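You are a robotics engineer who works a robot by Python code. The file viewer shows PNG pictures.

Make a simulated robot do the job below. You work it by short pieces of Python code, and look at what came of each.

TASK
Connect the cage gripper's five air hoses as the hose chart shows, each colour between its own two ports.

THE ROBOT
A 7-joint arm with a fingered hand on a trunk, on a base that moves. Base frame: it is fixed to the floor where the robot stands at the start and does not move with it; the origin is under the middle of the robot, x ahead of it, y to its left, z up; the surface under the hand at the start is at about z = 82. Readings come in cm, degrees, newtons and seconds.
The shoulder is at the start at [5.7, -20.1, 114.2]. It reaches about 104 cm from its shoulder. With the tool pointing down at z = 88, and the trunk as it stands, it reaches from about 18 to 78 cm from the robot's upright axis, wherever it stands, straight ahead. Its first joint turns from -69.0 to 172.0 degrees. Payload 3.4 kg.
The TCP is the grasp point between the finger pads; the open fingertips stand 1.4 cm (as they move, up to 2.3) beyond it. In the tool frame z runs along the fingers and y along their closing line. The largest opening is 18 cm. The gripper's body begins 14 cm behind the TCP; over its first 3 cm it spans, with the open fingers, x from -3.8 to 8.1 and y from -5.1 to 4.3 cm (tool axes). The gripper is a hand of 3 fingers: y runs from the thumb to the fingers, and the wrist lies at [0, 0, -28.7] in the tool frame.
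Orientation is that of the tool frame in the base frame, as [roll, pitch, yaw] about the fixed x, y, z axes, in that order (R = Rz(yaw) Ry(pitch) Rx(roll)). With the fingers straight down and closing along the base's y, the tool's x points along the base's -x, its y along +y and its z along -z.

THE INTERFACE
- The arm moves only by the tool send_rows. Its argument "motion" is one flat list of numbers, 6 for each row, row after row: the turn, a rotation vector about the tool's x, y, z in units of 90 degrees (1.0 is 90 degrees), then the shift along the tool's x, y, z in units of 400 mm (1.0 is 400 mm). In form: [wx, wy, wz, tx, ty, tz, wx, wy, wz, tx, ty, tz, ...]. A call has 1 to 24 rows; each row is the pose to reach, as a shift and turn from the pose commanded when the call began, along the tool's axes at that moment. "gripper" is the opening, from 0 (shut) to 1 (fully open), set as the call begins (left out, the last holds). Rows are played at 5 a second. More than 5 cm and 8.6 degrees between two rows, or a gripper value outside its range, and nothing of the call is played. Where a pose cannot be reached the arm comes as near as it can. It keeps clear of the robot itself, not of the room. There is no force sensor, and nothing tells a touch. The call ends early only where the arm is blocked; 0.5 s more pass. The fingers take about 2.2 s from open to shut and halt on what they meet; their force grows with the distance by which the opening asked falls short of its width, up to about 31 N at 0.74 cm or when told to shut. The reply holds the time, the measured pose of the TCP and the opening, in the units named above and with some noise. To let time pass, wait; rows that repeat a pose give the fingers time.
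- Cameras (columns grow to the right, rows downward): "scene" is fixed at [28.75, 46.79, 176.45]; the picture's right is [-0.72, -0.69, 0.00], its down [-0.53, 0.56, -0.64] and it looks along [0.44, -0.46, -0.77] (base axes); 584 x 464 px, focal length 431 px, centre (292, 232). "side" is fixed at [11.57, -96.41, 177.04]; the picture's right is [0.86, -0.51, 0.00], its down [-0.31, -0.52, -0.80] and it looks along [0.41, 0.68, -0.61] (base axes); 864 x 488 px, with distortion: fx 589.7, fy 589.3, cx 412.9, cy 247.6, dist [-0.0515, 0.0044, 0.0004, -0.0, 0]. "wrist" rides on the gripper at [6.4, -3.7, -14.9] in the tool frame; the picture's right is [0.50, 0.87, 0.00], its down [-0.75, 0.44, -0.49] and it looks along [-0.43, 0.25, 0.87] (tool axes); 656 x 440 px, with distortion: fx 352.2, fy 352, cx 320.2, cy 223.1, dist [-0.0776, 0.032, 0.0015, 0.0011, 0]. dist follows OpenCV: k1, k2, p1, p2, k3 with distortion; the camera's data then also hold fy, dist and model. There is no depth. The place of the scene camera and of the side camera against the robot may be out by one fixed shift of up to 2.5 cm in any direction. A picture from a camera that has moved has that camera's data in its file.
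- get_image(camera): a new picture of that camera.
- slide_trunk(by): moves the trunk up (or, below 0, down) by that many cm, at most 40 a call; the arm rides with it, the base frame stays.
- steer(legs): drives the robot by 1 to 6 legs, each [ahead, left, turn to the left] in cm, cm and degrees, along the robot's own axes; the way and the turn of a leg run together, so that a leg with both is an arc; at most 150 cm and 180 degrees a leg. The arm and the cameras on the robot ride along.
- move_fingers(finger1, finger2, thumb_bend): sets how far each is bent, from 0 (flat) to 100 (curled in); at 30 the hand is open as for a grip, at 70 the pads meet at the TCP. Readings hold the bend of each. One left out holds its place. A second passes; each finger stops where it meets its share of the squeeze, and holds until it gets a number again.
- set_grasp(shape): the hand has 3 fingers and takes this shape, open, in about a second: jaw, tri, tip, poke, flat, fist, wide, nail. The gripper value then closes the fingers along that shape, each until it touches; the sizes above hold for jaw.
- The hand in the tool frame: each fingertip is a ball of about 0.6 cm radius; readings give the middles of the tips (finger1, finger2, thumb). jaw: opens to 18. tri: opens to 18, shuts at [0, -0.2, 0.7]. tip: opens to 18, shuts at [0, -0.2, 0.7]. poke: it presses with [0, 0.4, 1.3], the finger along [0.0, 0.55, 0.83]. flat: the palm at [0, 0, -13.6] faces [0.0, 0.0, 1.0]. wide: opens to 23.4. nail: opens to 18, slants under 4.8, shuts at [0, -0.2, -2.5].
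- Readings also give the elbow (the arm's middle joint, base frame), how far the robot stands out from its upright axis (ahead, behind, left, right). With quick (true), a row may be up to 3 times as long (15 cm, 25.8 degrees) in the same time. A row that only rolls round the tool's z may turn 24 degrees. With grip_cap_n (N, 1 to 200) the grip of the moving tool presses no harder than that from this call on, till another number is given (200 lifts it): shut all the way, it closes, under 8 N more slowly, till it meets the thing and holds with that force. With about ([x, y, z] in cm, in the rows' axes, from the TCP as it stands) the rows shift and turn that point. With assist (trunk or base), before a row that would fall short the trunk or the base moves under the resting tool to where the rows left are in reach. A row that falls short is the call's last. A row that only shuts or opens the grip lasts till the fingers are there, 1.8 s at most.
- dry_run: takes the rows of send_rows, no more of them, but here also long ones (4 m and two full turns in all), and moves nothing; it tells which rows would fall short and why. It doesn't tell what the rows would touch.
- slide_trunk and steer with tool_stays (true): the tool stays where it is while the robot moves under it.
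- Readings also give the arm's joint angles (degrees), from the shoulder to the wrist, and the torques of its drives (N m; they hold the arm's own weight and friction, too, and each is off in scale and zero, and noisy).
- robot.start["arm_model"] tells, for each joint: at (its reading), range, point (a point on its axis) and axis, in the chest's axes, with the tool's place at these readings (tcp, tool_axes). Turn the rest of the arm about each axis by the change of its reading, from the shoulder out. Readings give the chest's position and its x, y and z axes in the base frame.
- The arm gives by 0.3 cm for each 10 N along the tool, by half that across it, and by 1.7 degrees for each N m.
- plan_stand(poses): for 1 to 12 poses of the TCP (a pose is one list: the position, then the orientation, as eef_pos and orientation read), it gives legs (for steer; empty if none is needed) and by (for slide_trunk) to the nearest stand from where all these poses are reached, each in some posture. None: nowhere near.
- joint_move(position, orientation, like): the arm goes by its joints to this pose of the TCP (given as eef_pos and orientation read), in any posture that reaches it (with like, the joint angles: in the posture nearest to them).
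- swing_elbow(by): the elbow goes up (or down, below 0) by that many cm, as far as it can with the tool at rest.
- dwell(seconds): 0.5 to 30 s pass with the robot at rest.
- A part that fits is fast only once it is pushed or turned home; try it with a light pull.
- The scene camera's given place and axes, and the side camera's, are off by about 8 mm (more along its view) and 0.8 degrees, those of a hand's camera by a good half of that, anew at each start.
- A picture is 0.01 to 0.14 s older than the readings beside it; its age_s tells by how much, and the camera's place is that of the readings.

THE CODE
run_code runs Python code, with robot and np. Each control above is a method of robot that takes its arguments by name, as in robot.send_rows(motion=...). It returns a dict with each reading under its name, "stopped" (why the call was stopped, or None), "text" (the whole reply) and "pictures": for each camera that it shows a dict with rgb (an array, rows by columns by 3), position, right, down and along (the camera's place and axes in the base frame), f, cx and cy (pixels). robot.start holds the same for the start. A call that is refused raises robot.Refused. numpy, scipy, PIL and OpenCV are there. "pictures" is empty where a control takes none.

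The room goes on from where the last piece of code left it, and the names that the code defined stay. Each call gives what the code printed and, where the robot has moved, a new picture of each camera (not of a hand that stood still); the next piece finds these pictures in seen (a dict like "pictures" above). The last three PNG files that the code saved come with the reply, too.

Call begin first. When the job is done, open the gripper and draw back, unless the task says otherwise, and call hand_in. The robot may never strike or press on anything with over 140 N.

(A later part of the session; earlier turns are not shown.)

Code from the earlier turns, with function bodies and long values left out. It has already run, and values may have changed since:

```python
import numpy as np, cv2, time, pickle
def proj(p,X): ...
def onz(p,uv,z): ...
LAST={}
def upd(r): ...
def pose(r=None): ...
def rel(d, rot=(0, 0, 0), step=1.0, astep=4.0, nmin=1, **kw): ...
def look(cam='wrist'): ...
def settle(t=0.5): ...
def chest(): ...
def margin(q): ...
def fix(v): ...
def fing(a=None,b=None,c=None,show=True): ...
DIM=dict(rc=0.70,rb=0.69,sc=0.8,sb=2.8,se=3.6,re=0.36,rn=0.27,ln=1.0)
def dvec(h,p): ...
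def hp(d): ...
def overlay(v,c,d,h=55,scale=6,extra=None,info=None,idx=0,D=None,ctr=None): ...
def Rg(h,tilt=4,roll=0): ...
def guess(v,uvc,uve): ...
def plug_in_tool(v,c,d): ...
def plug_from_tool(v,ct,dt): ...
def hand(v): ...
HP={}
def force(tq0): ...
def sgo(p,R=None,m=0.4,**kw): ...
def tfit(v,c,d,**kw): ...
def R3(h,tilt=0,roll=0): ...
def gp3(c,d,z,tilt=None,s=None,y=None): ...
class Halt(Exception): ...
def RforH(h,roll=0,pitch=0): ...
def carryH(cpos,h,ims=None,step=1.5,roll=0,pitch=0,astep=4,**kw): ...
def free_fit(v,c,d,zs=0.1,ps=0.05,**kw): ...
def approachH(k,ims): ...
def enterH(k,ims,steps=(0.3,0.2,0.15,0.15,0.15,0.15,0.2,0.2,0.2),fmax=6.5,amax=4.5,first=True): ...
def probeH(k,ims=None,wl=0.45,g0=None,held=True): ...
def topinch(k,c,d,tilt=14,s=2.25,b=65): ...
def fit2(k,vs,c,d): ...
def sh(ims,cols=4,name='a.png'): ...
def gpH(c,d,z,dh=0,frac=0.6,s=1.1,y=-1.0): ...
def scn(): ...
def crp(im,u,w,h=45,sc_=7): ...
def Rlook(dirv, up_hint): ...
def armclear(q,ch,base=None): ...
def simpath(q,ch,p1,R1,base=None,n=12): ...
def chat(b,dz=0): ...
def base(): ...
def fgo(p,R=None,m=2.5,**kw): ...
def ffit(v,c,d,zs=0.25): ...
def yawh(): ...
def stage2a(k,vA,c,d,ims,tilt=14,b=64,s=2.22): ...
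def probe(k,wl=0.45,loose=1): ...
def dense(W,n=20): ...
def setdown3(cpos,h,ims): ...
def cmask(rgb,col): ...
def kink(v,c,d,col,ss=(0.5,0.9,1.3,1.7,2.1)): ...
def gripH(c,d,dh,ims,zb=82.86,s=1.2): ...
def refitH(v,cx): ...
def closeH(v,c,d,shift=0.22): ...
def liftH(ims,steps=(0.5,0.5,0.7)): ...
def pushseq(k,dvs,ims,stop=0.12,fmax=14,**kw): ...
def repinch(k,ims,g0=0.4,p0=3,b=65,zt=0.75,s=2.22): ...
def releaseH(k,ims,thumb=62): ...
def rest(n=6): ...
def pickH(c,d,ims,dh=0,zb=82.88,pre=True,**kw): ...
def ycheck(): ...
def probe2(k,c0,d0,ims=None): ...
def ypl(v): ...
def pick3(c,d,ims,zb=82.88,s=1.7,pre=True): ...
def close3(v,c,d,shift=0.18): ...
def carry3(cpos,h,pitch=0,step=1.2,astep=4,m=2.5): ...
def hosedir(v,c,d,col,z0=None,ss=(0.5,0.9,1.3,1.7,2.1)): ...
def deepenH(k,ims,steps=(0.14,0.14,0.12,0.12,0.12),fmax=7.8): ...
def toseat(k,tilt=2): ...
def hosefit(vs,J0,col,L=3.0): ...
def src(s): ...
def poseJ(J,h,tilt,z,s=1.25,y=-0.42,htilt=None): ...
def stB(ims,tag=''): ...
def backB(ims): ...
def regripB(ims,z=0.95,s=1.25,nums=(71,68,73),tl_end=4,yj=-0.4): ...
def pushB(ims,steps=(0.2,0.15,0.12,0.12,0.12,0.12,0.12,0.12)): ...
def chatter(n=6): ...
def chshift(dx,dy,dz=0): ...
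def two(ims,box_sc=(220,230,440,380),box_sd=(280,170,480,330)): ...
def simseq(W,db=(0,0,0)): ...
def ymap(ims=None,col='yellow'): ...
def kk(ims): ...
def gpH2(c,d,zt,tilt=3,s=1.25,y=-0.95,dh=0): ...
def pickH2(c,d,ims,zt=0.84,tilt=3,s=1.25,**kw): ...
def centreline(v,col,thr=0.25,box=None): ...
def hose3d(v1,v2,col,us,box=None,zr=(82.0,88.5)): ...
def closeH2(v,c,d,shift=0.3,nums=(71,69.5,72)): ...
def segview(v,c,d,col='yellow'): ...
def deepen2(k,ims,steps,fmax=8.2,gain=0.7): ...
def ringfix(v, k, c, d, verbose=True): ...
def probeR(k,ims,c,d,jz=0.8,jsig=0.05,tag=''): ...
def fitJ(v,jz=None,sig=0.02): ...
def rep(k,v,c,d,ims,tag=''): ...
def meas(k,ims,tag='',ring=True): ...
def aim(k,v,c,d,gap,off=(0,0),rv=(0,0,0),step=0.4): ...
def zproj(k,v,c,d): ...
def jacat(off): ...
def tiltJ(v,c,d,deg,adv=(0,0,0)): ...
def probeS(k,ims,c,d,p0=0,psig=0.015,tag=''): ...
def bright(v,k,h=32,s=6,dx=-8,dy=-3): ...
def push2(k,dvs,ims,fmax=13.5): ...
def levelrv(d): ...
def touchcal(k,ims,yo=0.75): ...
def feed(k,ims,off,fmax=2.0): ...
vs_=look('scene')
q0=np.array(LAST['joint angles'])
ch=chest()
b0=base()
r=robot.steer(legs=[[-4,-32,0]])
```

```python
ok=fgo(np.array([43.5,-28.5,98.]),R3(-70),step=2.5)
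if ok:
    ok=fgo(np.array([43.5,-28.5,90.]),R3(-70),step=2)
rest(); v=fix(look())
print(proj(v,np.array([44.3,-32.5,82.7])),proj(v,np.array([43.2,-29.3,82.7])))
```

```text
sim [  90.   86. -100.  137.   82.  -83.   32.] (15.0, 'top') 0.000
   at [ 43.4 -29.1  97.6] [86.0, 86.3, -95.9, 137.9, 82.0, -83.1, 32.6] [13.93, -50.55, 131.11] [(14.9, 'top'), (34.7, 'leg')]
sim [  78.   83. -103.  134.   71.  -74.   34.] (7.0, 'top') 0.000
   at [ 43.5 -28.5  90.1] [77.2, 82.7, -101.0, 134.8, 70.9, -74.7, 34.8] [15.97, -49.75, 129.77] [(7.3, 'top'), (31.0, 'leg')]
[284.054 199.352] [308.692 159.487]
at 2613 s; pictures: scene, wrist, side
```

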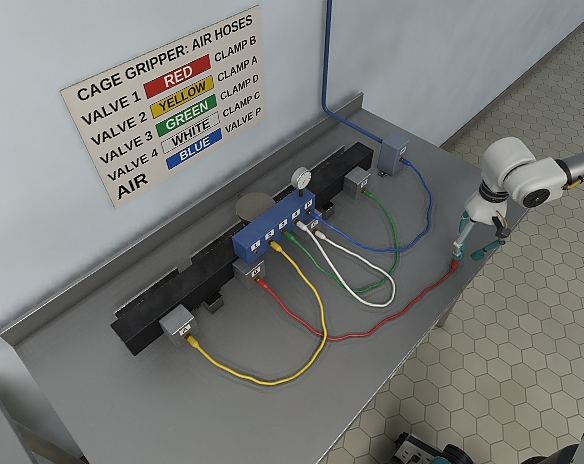

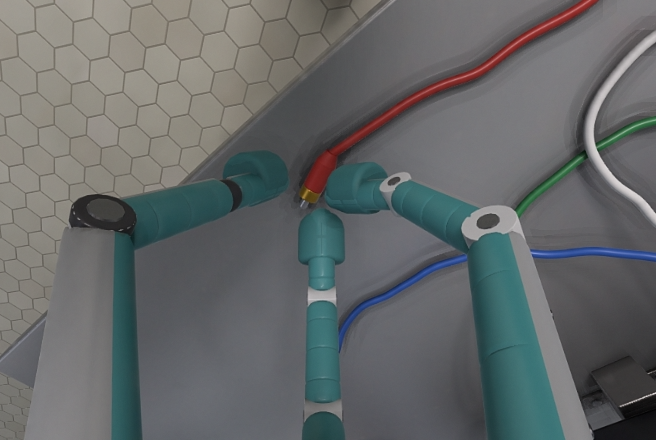

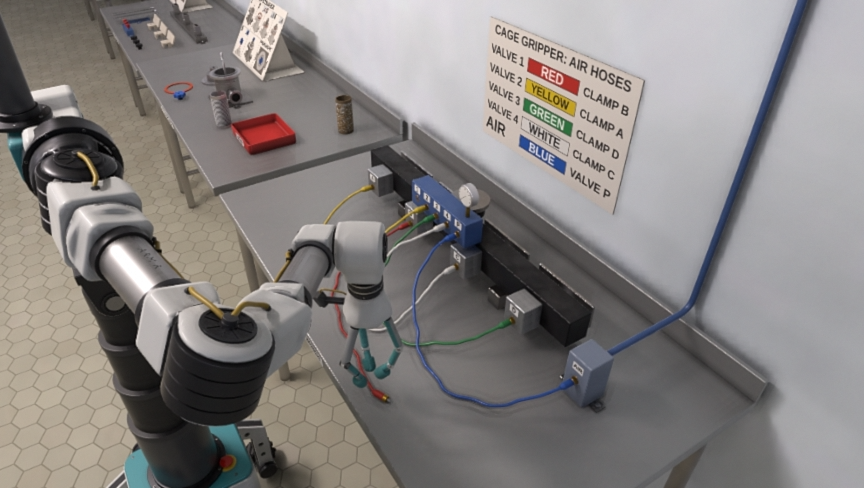

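```python
c,d=guess(v,(309,196),(331,153)); c,d=tfit(v,c,d,rngs=(4,2.5,1.5,1.5)); kink(v,c,d,'red')
ims=[overlay(v,c,d,70,5)]; sh(ims,1)
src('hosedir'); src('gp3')
```

```text
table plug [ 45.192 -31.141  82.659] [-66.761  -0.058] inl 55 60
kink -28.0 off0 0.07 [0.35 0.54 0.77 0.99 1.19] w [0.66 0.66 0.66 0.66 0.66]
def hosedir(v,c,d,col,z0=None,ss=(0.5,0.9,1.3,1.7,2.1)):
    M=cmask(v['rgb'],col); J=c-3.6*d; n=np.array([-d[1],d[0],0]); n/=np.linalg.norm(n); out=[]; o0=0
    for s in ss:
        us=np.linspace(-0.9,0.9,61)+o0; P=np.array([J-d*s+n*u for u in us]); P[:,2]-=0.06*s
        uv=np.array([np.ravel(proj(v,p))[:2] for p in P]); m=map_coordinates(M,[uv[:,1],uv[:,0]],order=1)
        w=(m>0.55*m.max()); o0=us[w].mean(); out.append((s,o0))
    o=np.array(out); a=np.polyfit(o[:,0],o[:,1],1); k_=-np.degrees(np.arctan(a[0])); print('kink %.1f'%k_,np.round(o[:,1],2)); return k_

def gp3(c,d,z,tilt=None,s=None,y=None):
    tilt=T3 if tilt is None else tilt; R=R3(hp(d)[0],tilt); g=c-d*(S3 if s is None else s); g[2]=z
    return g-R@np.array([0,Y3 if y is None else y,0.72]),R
at 2613 s; pictures: a.png
```

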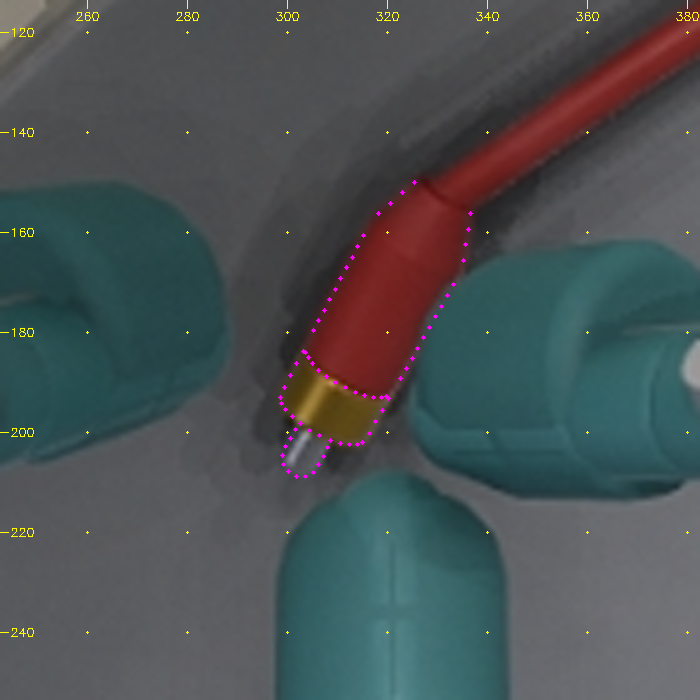

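```python
ims=[]
try:
    q=np.array(LAST['joint angles'])
    for h in (-67,-95):
        p,R=gp3(c,dvec(h,0),82.86,tilt=0,s=1.7,y=-1.2); print(h,simpath(q,chest(),p,R,base()))
    fing(69,69,60,show=False)
    v,c,d=pick3(c,d,ims,zb=82.86,pre=False)
except Halt as e: print('HALT',e)
sh(ims,2)
```

```text
-67 (array([  72.128,   77.223, -104.569,  125.313,   66.437,  -66.701,   30.735]), (0.6, 'top'), np.float64(1.3254182860104006e-05))
-95 (array([  71.646,   76.598, -103.275,  123.641,   67.461,  -66.896,   57.415]), (0.6, 'top'), np.float64(2.8854713707683192e-05))
clear [(21.63, 'plugD', 26), (25.04, 'clampD', 26), (26.77, 'plugAIR', 26)]
table plug [ 45.136 -31.128  82.649] [-66.886   0.074] inl 60 60
table plug [ 45.125 -31.084  82.616] [-66.435   0.682] inl 60 60
  in tool (array([-1.607, -1.269,  1.956]), array([-1.   ,  0.002, -0.011])) tcp [ 45.643 -29.106  84.576] [11.0, 3.5, 7.64, 2.4] [[0.77, 0.56, 0.67], [-0.83, 0.5, 0.67], [0.05, -2.85, 0.68]]
table plug [ 45.155 -31.135  82.629] [-66.789   0.268] inl 59 60
  in tool (array([-1.762, -1.196,  0.984]), array([-1.   , -0.004, -0.004])) tcp [ 45.55  -29.044  83.616] [11.04, 4.17, 7.6, 2.42] [[0.77, 0.56, 0.67], [-0.83, 0.5, 0.67], [0.05, -2.85, 0.68]]
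at 2619 s; pictures: scene, wrist, side, a.png
```

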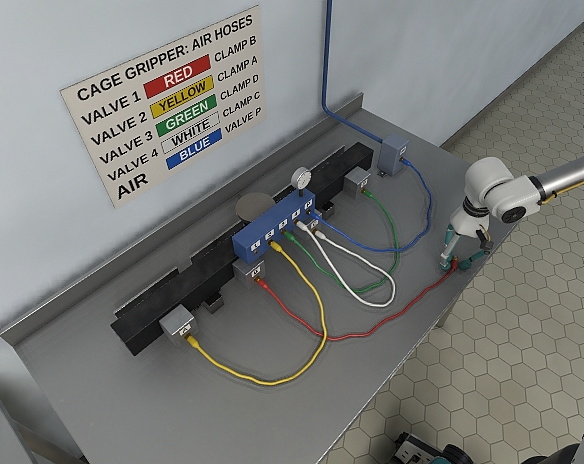

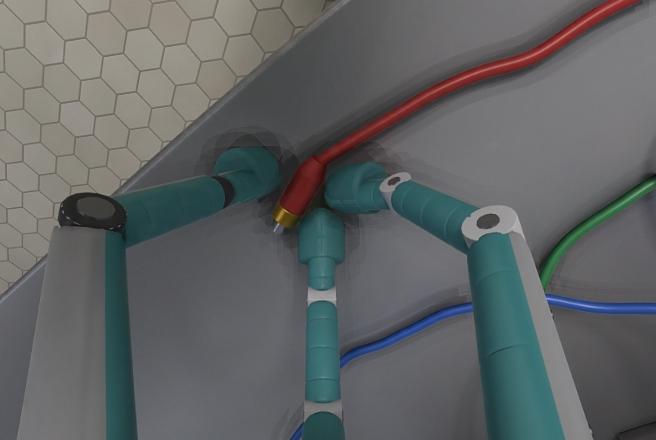

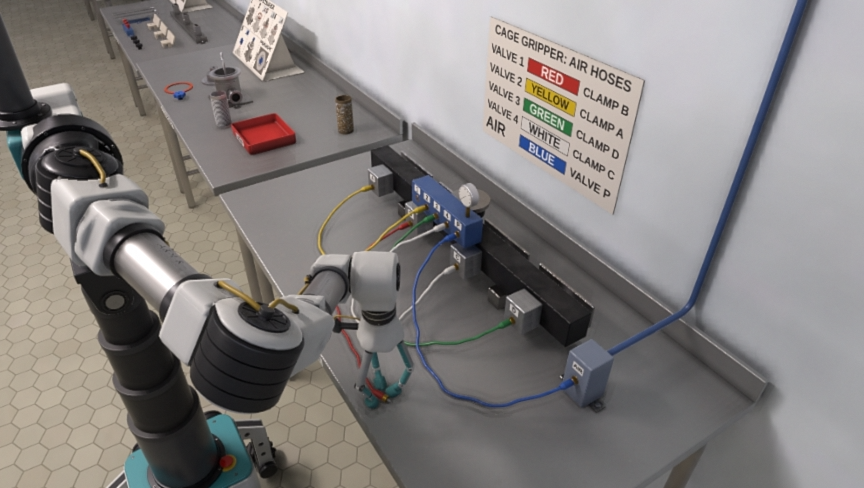

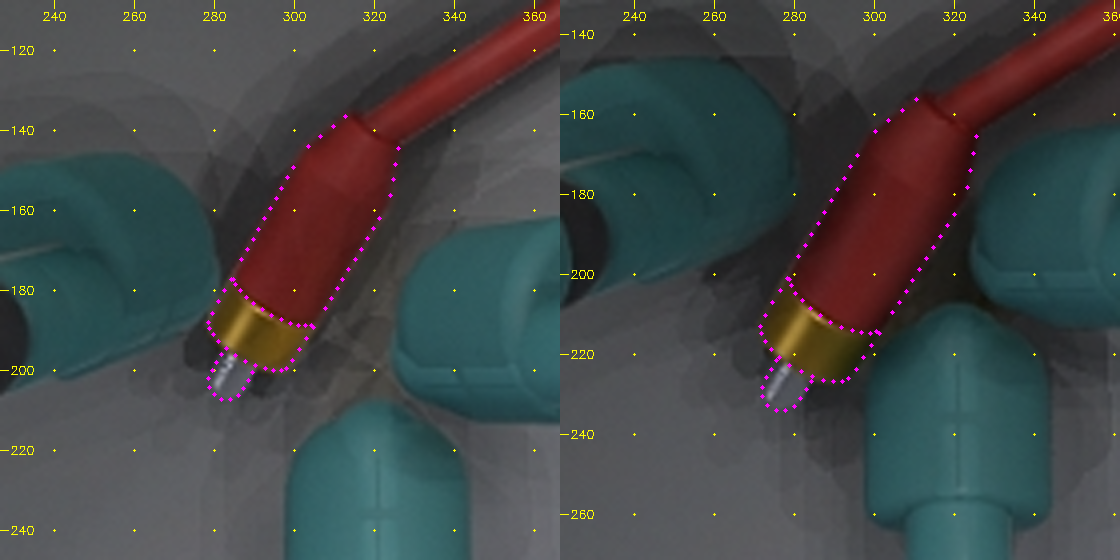

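```python
ims=[]
try:
    J0=c-3.6*d; h0=hp(d)[0]
    v,c,d=close3(v,c,d); print(HP['c'],HP['d']); ims.append(overlay(v,c,d,70,4))
    HP.update(c=np.array([HP['c'][0],-0.7,1.0]),d=np.array([-1.,0,0]))
    rel([0,0,0.5],step=0.3); settle()
    for h in (-82,-95):
        cp=J0+3.6*dvec(h,0); cp[2]=83.15
        carry3(cp,h,0,step=0.4,m=0.3); v=fix(look()); c,d=plug_from_tool(v,HP['c'],HP['d']); hosedir(v,c,d,'red'); ims.append(overlay(v,c,d,70,4))
except Halt as e: print('HALT',e)
sh(ims,3)
```

```text
(71, 71, 70) [[0.49, 0.42, 0.71], [-0.43, 0.37, 0.59], [0.02, -1.62, 1.03]] [70.0, 70.0, 68.0] None
sep 2.02
table plug [ 45.717 -30.913  82.703] [-66.726   0.109] inl 27 29
  grip in tool [-1.723 -0.28   1.012] [-1.    -0.003 -0.001] joint [ 1.877 -0.27   1.015]
[-1.723 -0.28   1.012] [-1.    -0.003 -0.001]
sim [  74.   79. -107.  126.   66.  -66.   45.] (1.2, 'top') 0.000
   at [ 44.8 -29.4  84.1] [73.2, 78.8, -105.9, 127.5, 65.6, -66.8, 46.7] [17.94, -49.64, 128.46] [(1.5, 'top'), (27.6, 'leg')]
   sep 1.94 [[0.43, 0.54, 0.65], [-0.48, 0.44, 0.64], [-0.01, -1.45, 0.99]] [ 44.8 -29.4  84.1]
kink -7.3 [0.21 0.27 0.32 0.36 0.42]
sim [  72.   79. -106.  127.   66.  -66.   58.] (1.2, 'top') 0.000
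   at [ 44.2 -29.9  84.3] [72.0, 79.6, -104.9, 127.9, 65.3, -67.1, 59.2] [17.58, -49.46, 128.81] [(1.5, 'top'), (27.2, 'leg')]
   sep 1.89 [[0.39, 0.44, 0.61], [-0.48, 0.44, 0.64], [-0.01, -1.45, 0.99]] [ 44.3 -29.9  84.4]
kink 2.4 [0.11 0.09 0.08 0.05 0.05]
at 2627 s; pictures: scene, wrist, side, a.png
```

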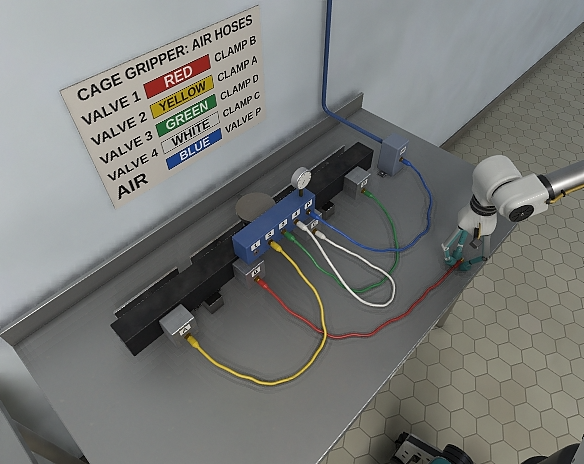

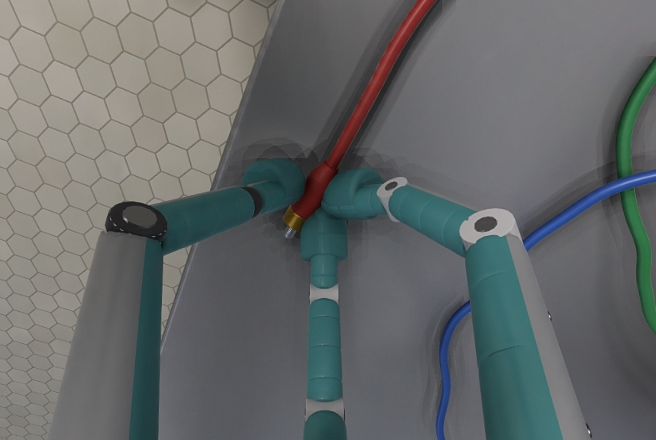

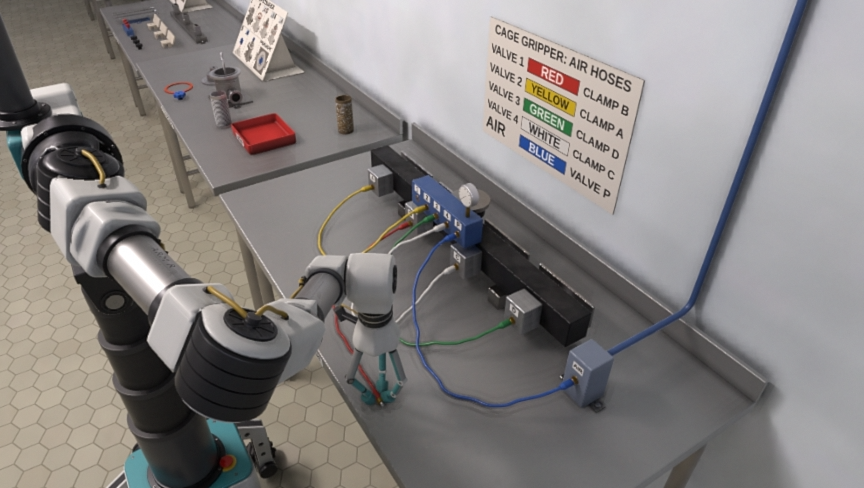

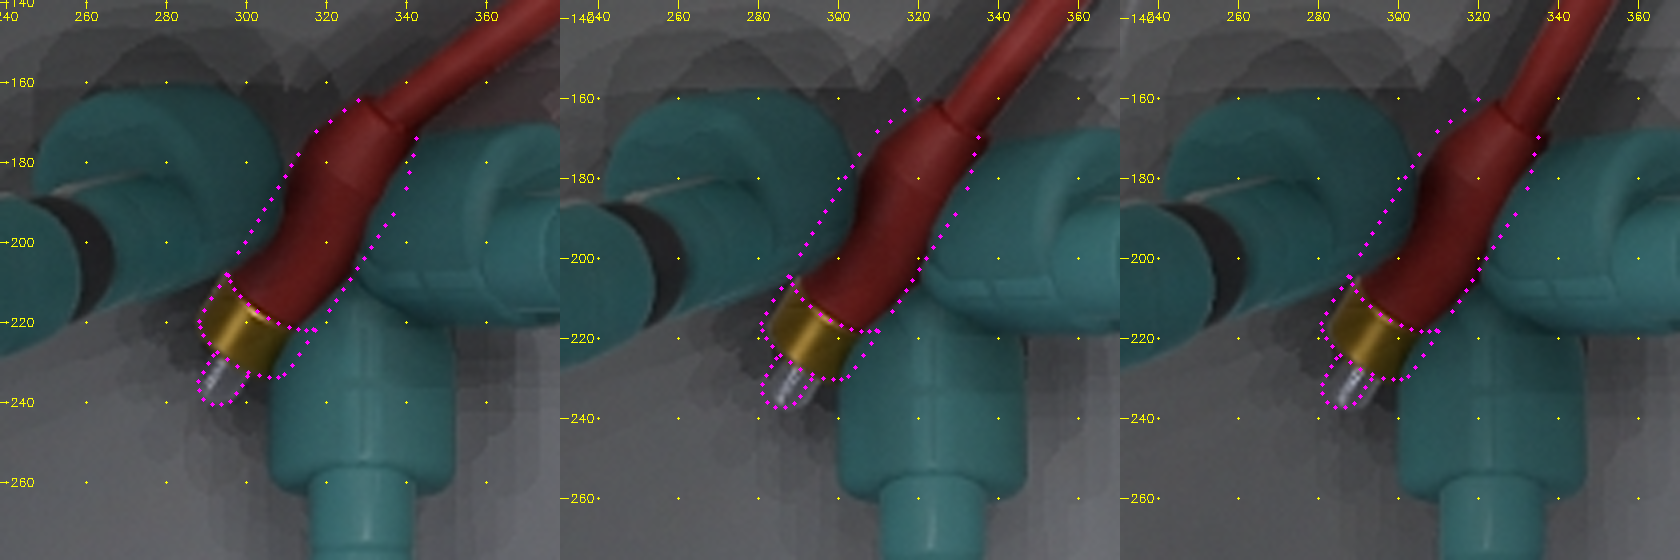

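```python
ims=[]
try:
    h=-93.5
    cp=J0+3.6*dvec(h,0); cp[2]=82.82
    carry3(cp,h,0,step=0.3,m=0.1); v=fix(look()); c,d=plug_from_tool(v,HP['c'],HP['d']); hosedir(v,c,d,'red'); print(c)
    fing(69,69,66); fing(69,69,61); settle()
    rel([0,0,2.3],step=0.5); rest(); v=fix(look())
    c[2]=82.66; c,d=tfit(v,c,d); kink(v,c,d,'red'); ims.append(overlay(v,c,d,70,4))
except Halt as e: print('HALT',e)
sh(ims,3)
```

```text
sim [  72.   79. -105.  127.   65.  -66.   57.] (0.8, 'top') 0.000
   at [ 44.3 -29.9  83.7] [71.4, 79.2, -105.2, 127.7, 64.2, -66.6, 58.4] [17.68, -49.23, 128.18] [(1.0, 'top'), (27.2, 'leg')]
   sep 1.89 [[0.39, 0.44, 0.61], [-0.48, 0.44, 0.64], [-0.01, -1.45, 0.99]] [ 44.3 -29.9  83.7]
kink 1.7 [0.11 0.09 0.09 0.06 0.06]
[ 43.635 -31.571  82.682]
(69, 69, 66) [[0.71, 0.51, 0.68], [-0.78, 0.51, 0.88], [0.0, -1.68, 0.86]] [69.0, 69.0, 66.0] None
(69, 69, 61) [[0.84, 0.35, 0.66], [-0.86, 0.43, 0.77], [-0.07, -2.7, 0.78]] [69.0, 69.0, 61.0] None
table plug [ 43.981 -31.751  82.682] [-93.131  -0.008] inl 20 23
code195:12: RuntimeWarning: Mean of empty slice.
  w=(m>0.55*m.max()); o0=us[w].mean(); out.append((s,o0,w.sum()*0.03,m.max()))
numpy/_core/_methods.py:144: RuntimeWarning: invalid value encountered in scalar divide
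  ret = ret.dtype.type(ret / rcount)
kink nan off0 nan [nan nan nan nan nan] w [0. 0. 0. 0. 0.]
at 2634 s; pictures: scene, wrist, side, a.png
```

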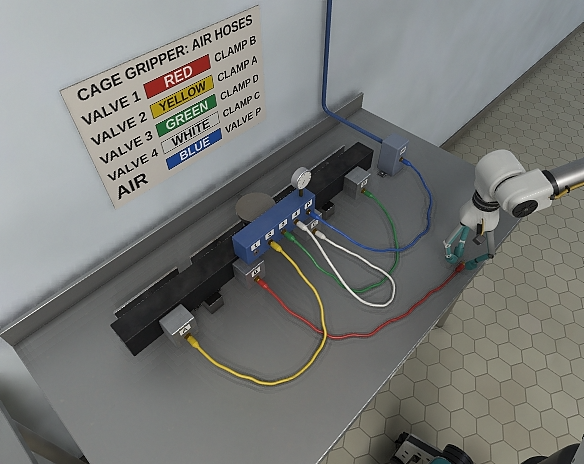

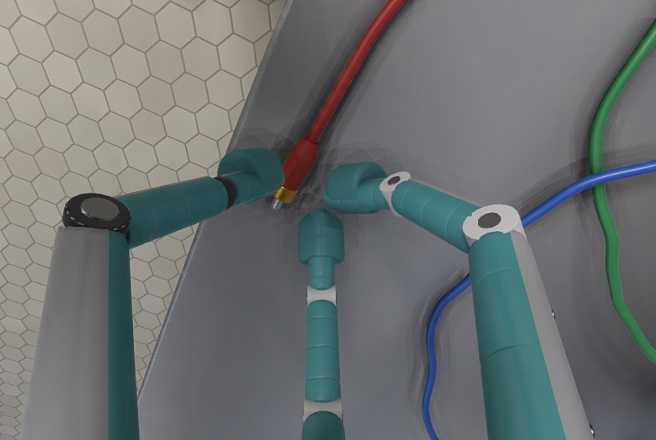

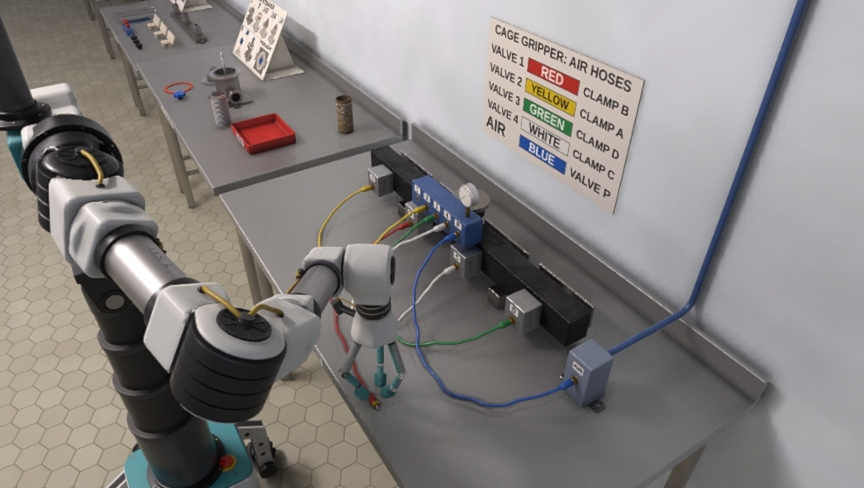

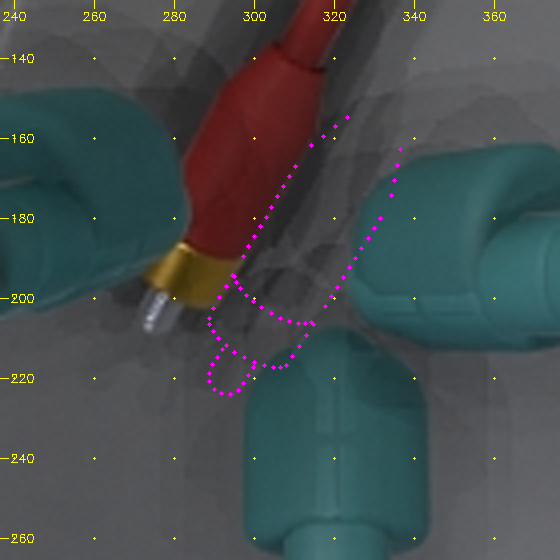

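```python
ims=[]
c,d=guess(v,(284,196),(311,139)); print(c,hp(d)); c,d=tfit(v,c,d,rngs=(4,2.5,1.5,1.5)); kink(v,c,d,'red'); ims.append(overlay(v,c,d,70,4)); sh(ims,1)
```

```text
[ 42.851 -31.326  82.68 ] [-89.144   0.   ]
table plug [ 42.65  -31.349  82.648] [-92.868   0.031] inl 46 46
kink 0.6 off0 -0.02 [-0.03 -0.03 -0.03 -0.04 -0.04] w [0.57 0.57 0.57 0.54 0.57]
at 2634 s; pictures: a.png
```

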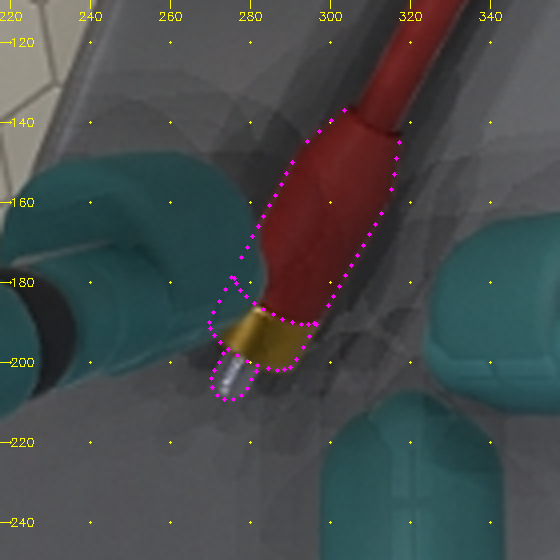

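```python
ims=[]
try:
    v,c,d=pickH2(c,d,ims,zt=0.84,tilt=0,s=1.32); kink(v,c,d,'red')
except Halt as e: print('HALT',e)
sh(ims,2)
```

```text
clear [(25.21, 'plugD', 26), (27.36, 'plugC', 10), (28.2, 'clampD', 48)]
table plug [ 42.621 -31.487  82.668] [-92.302  -0.019] inl 60 60
table plug [ 42.625 -31.528  82.623] [-92.663   0.21 ] inl 60 60
  J in tool [-1.38 -0.95  1.84] [-1.    -0.011 -0.007] tcp [ 43.8  -26.59  84.44] F [0. 0. 0.] [ 0.84  0.35  0.66 -0.86  0.43  0.77 -0.01 -2.43  0.76]
table plug [ 42.725 -31.37   82.594] [-92.893  -0.32 ] inl 59 60
  J in tool [-1.23 -1.    0.82] [-1.    -0.014  0.004] tcp [ 43.96 -26.58  83.43] F [-0.4 -0.1  1.3] [ 0.84  0.35  0.66 -0.86  0.43  0.77 -0.01 -2.43  0.76]
table plug [ 42.676 -31.46   82.637] [-92.775  -0.114] inl 60 60
  J in tool [-1.33 -0.94  0.99] [-1.    -0.013 -0.001] tcp [ 43.85 -26.57  83.63] F [ 0.1 -0.  -0.2] [ 0.84  0.35  0.66 -0.86  0.43  0.77 -0.01 -2.43  0.76]
kink 0.6 off0 -0.02 [-0.01 -0.03 -0.03 -0.04 -0.03] w [0.54 0.54 0.51 0.54 0.54]
at 2641 s; pictures: scene, wrist, side, a.png
```

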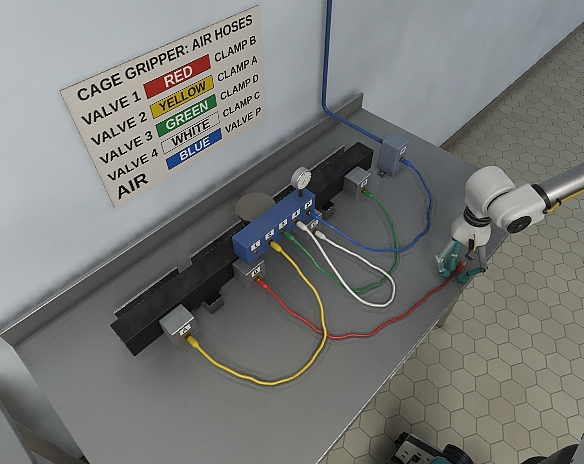

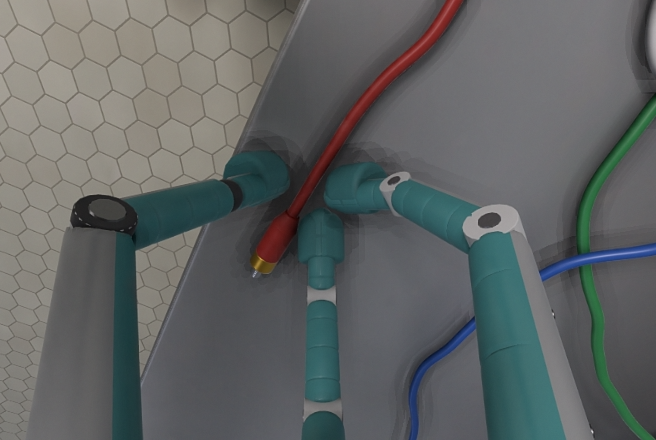

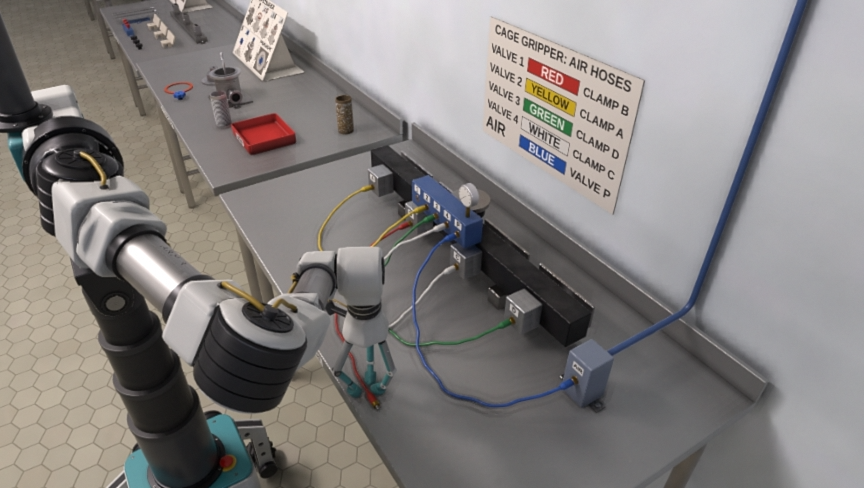

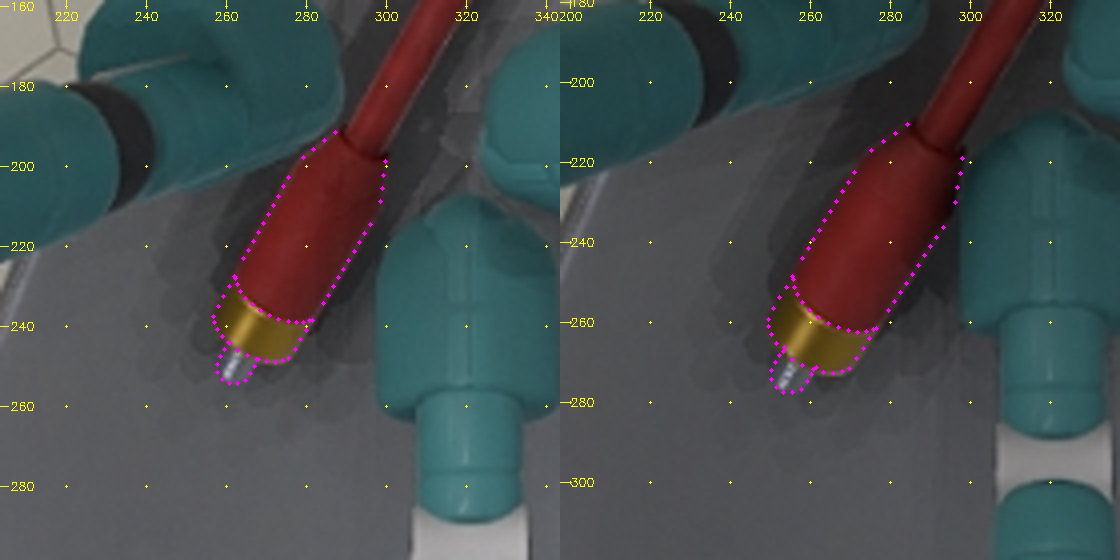

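```python
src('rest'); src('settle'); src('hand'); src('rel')
tq=np.array(LAST['joint torques'])
for i in range(2):
    rest(); v=fix(look()); c,d=tfit(v,c,d,rngs=(4,2.5,1.5,1.5)); a,b=plug_in_tool(v,c,d); print(np.round(a-3.6*b,2),hand(v)[0],pose()[0],force(tq)[:3])
```

```text
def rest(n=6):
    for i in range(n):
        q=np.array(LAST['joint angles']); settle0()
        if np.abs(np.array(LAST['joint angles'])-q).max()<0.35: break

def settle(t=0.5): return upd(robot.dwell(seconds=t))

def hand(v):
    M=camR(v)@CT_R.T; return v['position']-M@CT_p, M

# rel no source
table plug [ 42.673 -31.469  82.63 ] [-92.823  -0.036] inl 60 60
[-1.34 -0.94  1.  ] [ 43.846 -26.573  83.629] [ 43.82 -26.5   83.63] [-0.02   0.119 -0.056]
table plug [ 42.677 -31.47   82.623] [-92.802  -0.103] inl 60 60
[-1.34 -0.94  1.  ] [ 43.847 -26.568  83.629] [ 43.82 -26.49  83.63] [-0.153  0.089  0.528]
at 2642 s; pictures: scene, wrist, side
```

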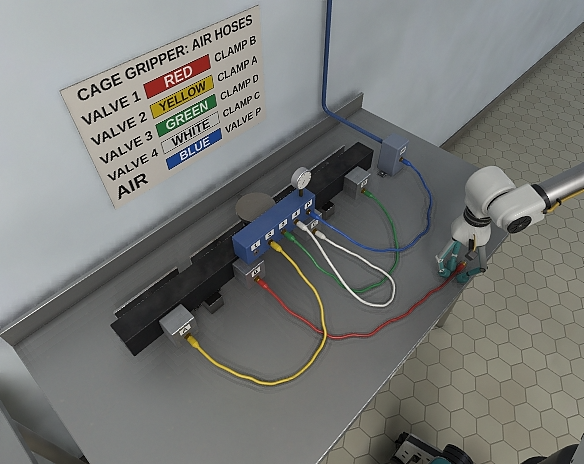

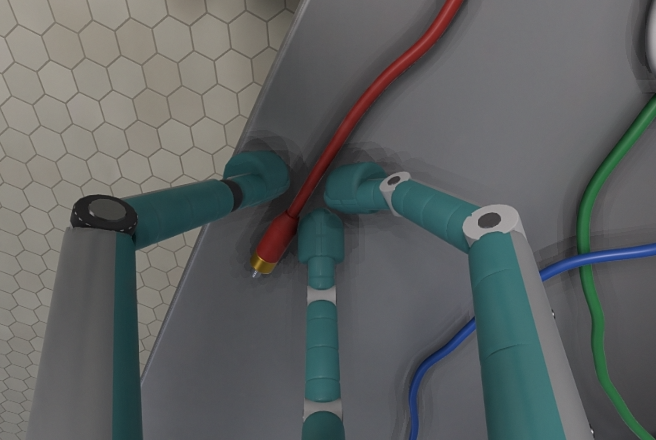

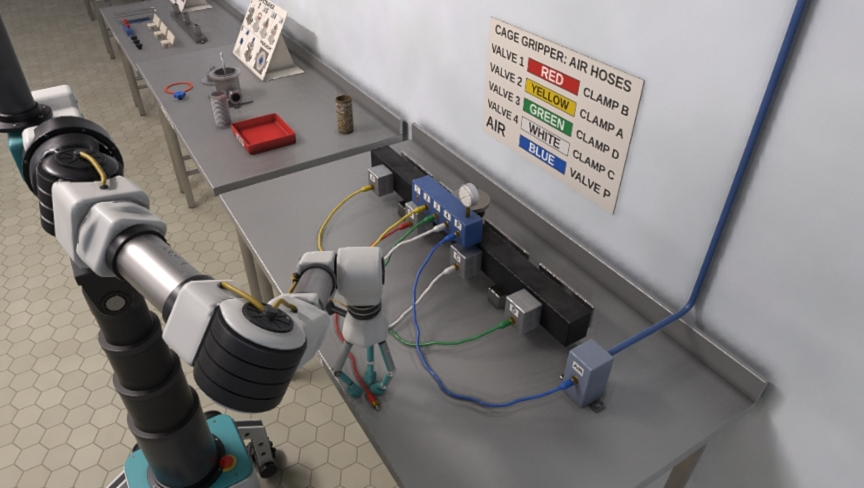

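```python
ims=[]
try:
    rel([0,0,-0.16],step=0.2); rest(); settle(); v=fix(look()); c,d=tfit(v,c,d,rngs=(4,2.5,1.5,1.5)); a,b=plug_in_tool(v,c,d); J=a-3.6*b; print(np.round(J,2),hand(v)[0],force(tq)[:3])
    if not 0.76<J[2]<0.9: raise Halt('height')
    v,c,d=closeH2(v,c,d); ims.append(overlay(v,c,d,50,3))
    v,c,d=liftH(ims)
    chatter(3)
except Halt as e: print('HALT',e)
sh(ims,4)
```

```text
table plug [ 42.683 -31.556  82.609] [-92.555  -0.094] inl 58 58
[-1.33 -0.92  0.83] [ 43.819 -26.661  83.44 ] [ 0.442  0.225 -1.279]
(71, 69.5, 72) [[0.36, 0.43, 0.6], [-0.67, 0.74, 0.76], [0.03, -1.2, 0.81]] [70.0, 69.0, 68.0] None
[[0.36, 0.43, 0.6], [-0.78, 0.61, 0.68], [0.03, -1.2, 0.81]] sep 1.72
table plug [ 43.302 -31.349  82.619] [-89.027  -0.181] inl 51 51
  grip in tool [-4.9   -0.118  0.809] [-0.999  0.05  -0.   ] joint [-1.304 -0.299  0.81 ]
t 2648.9 in hand c [-4.93 -0.01  1.1 ] jt [-1.35 -0.3   0.83] yaw/tilt 4.7 4.2 | world [ 43.33 -31.5   82.68] hp [-87.3  -4.4] inl 48 50 sep 1.72
t 2651.6 in hand c [-4.94 -0.02  1.1 ] jt [-1.36 -0.3   0.83] yaw/tilt 4.5 4.3 | world [ 43.32 -31.49  83.2 ] hp [-87.5  -4.5] inl 50 51 sep 1.72
t 2653.2 in hand c [-4.94 -0.03  1.09] jt [-1.36 -0.3   0.84] yaw/tilt 4.2 4.1 | world [ 43.32 -31.55  83.93] hp [-87.7  -4.2] inl 50 51 sep 1.72
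   chatter sd [0. 0. 0. 0. 0. 0. 0. 0. 0.]
at 2655 s; pictures: scene, wrist, side, a.png
```

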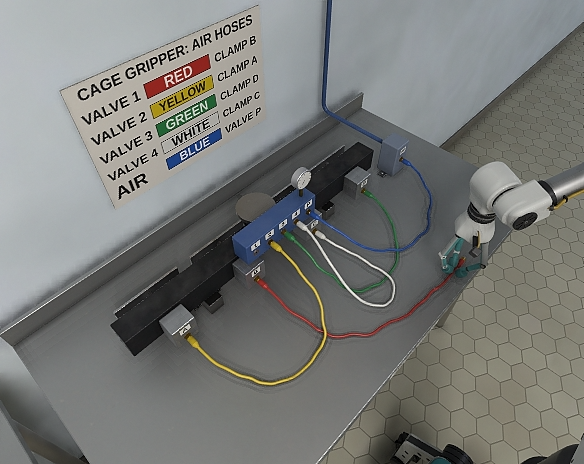

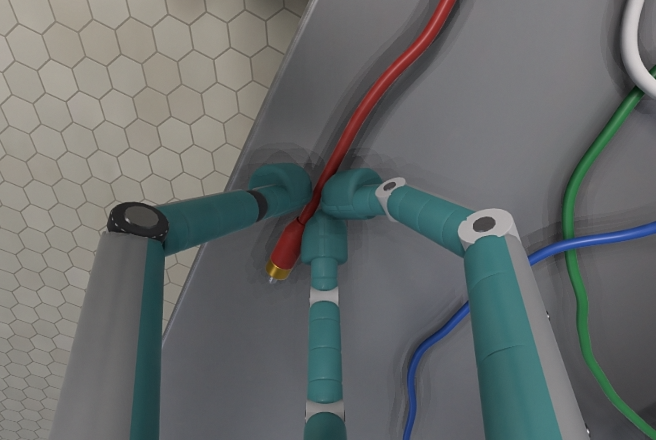

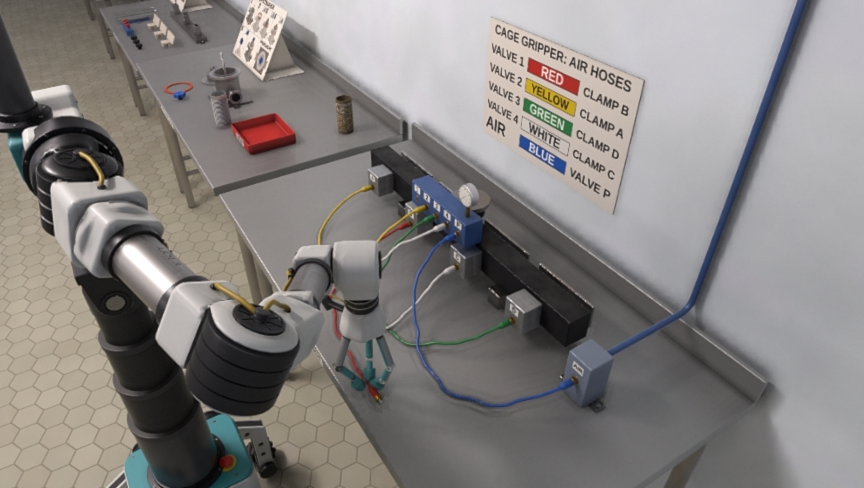

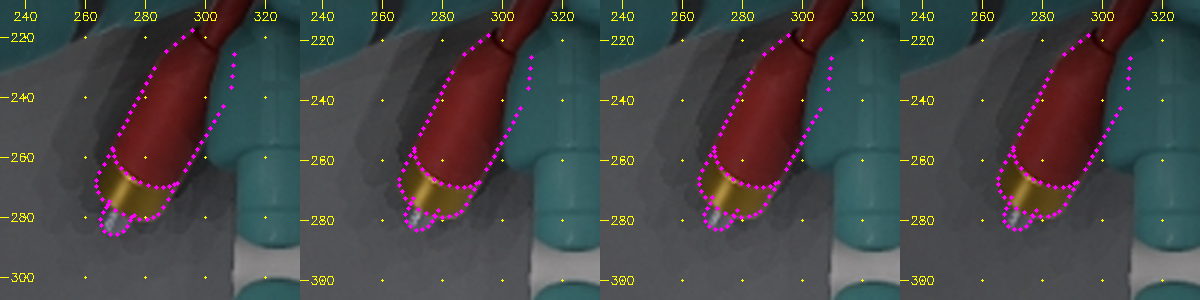

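```python
ims=[]
try:
    simseq([((45,-29,89),-80,0),((48,-24,95),-50,0),((54,-12,102),0,0),((62,2,103),20,0),((71,9.7,97),0,0)])
    v,c,d=carryH((45,-29,89),-80,ims,step=1.0,astep=3)
    v,c,d=carryH((48,-24,95),-50,ims,step=1.0,astep=3)
except Halt as e: print('HALT',e)
sh(ims,4)
```

```text
(45, -29, 89) -80 0 [  81.   74. -106.  136.   67.  -78.   60.] (2.7, 'top') e 0.00 minmargin 8 cam 71
(48, -24, 95) -50 0 [  87.   72. -103.  141.   73.  -83.   35.] (7.2, 'top') e 0.00 minmargin 3 cam 71
(54, -12, 102) 0 0 [ 95.  60. -97. 138.  85. -86.  -7.] (13.3, 'top') e 0.00 minmargin 6 cam 71
(62, 2, 103) 20 0 [ 95.  38. -95. 120.  88. -84. -24.] (19.8, 'top') e 0.00 minmargin 24 cam 69
(71, 9.7, 97) 0 0 [ 89.  18. -98.  93.  84. -82. -10.] (14.7, 'top') e 0.00 minmargin 33 cam 71
t 2656.4 in hand c [-4.92 -0.02  1.03] jt [-1.34 -0.29  0.83] yaw/tilt 4.3 3.3 | world [ 45.05 -29.06  89.03] hp [-80.    0.8] inl 51 51 sep 1.72
t 2658.9 in hand c [-4.93 -0.32  0.94] jt [-1.33 -0.35  0.82] yaw/tilt 0.6 2.0 | world [ 47.79 -24.16  95.04] hp [-53.8   1.1] inl 53 54 sep 1.72
at 2659 s; pictures: scene, wrist, side, a.png
```

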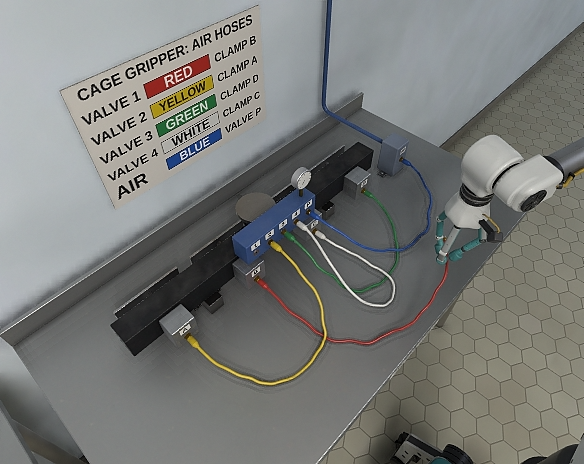

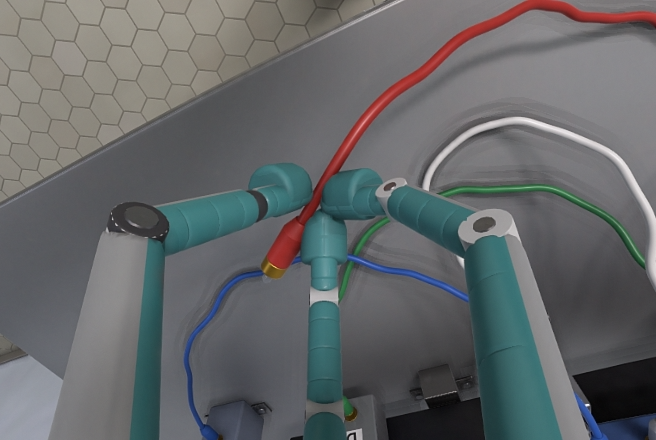

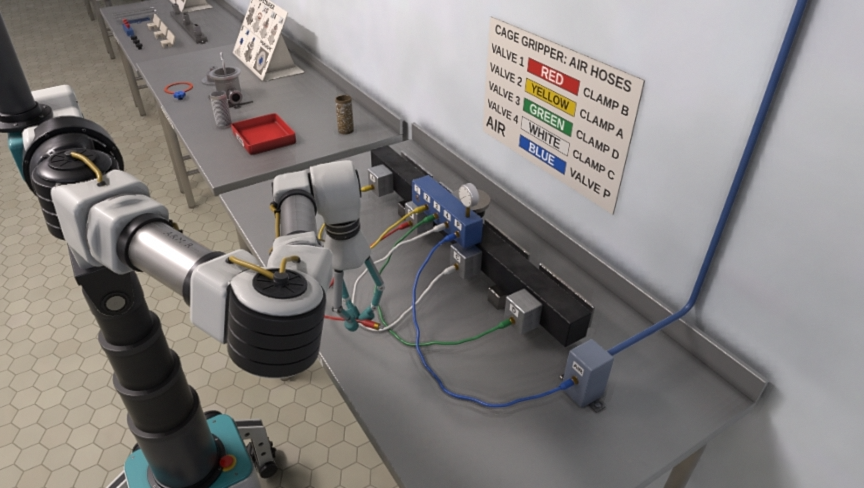

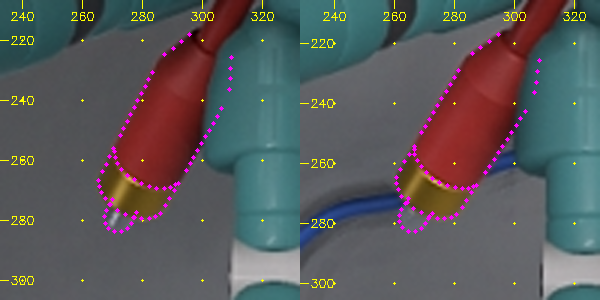

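```python
ims=[]
try:
    v,c,d=carryH((53,-17,100),-25,ims,step=1.0,astep=3)
    v,c,d=carryH((58,-9,103),0,ims,step=1.0,astep=3)
except Halt as e: print('HALT',e)
sh(ims,4)
```

```text
t 2661.7 in hand c [-4.93 -0.52  0.77] jt [-1.33 -0.39  0.8 ] yaw/tilt -2.1 -0.5 | world [ 53.12 -17.08 100.23] hp [-27.5   2.4] inl 54 55 sep 1.67
t 2664.4 in hand c [-4.95 -0.54  0.65] jt [-1.36 -0.4   0.82] yaw/tilt -2.2 -2.8 | world [ 58.02  -8.91 103.16] hp [-0.   2.4] inl 54 54 sep 1.67
at 2665 s; pictures: scene, wrist, side, a.png
```

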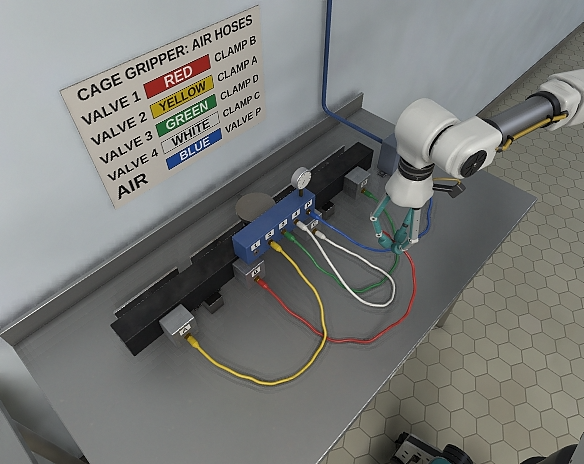

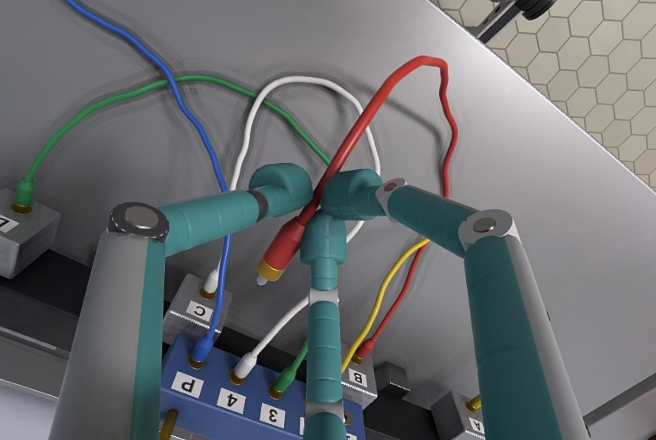

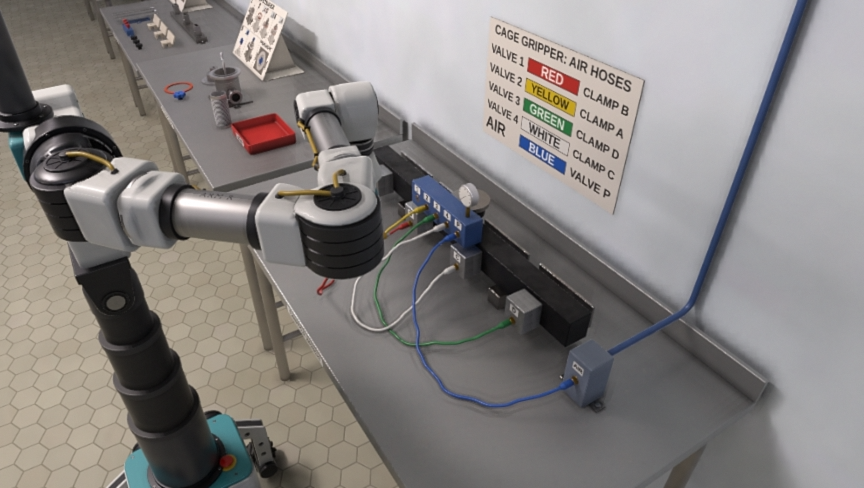

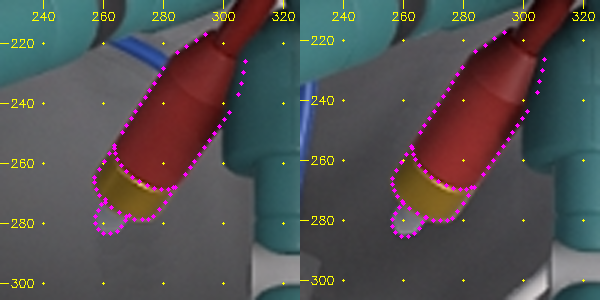

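```python
ims=[]
try:
    v,c,d=carryH((63,1,102),8,ims,step=1.0,astep=3)
    v,c,d=carryH((68.5,8.5,99.5),4,ims,step=1.0,astep=3)
except Halt as e: print('HALT',e)
sh(ims,4)
```

```text
t 2667.2 in hand c [-4.91 -0.37  0.58] jt [-1.31 -0.37  0.79] yaw/tilt -0.0 -3.4 | world [ 62.84   1.1  102.03] hp [10.2  0.5] inl 42 54 sep 1.71
t 2670.3 in hand c [-4.93 -0.28  0.66] jt [-1.33 -0.33  0.81] yaw/tilt 0.7 -2.4 | world [68.54  8.65 99.28] hp [ 4.9 -1.2] inl 50 54 sep 1.71
at 2671 s; pictures: scene, wrist, side, a.png
```

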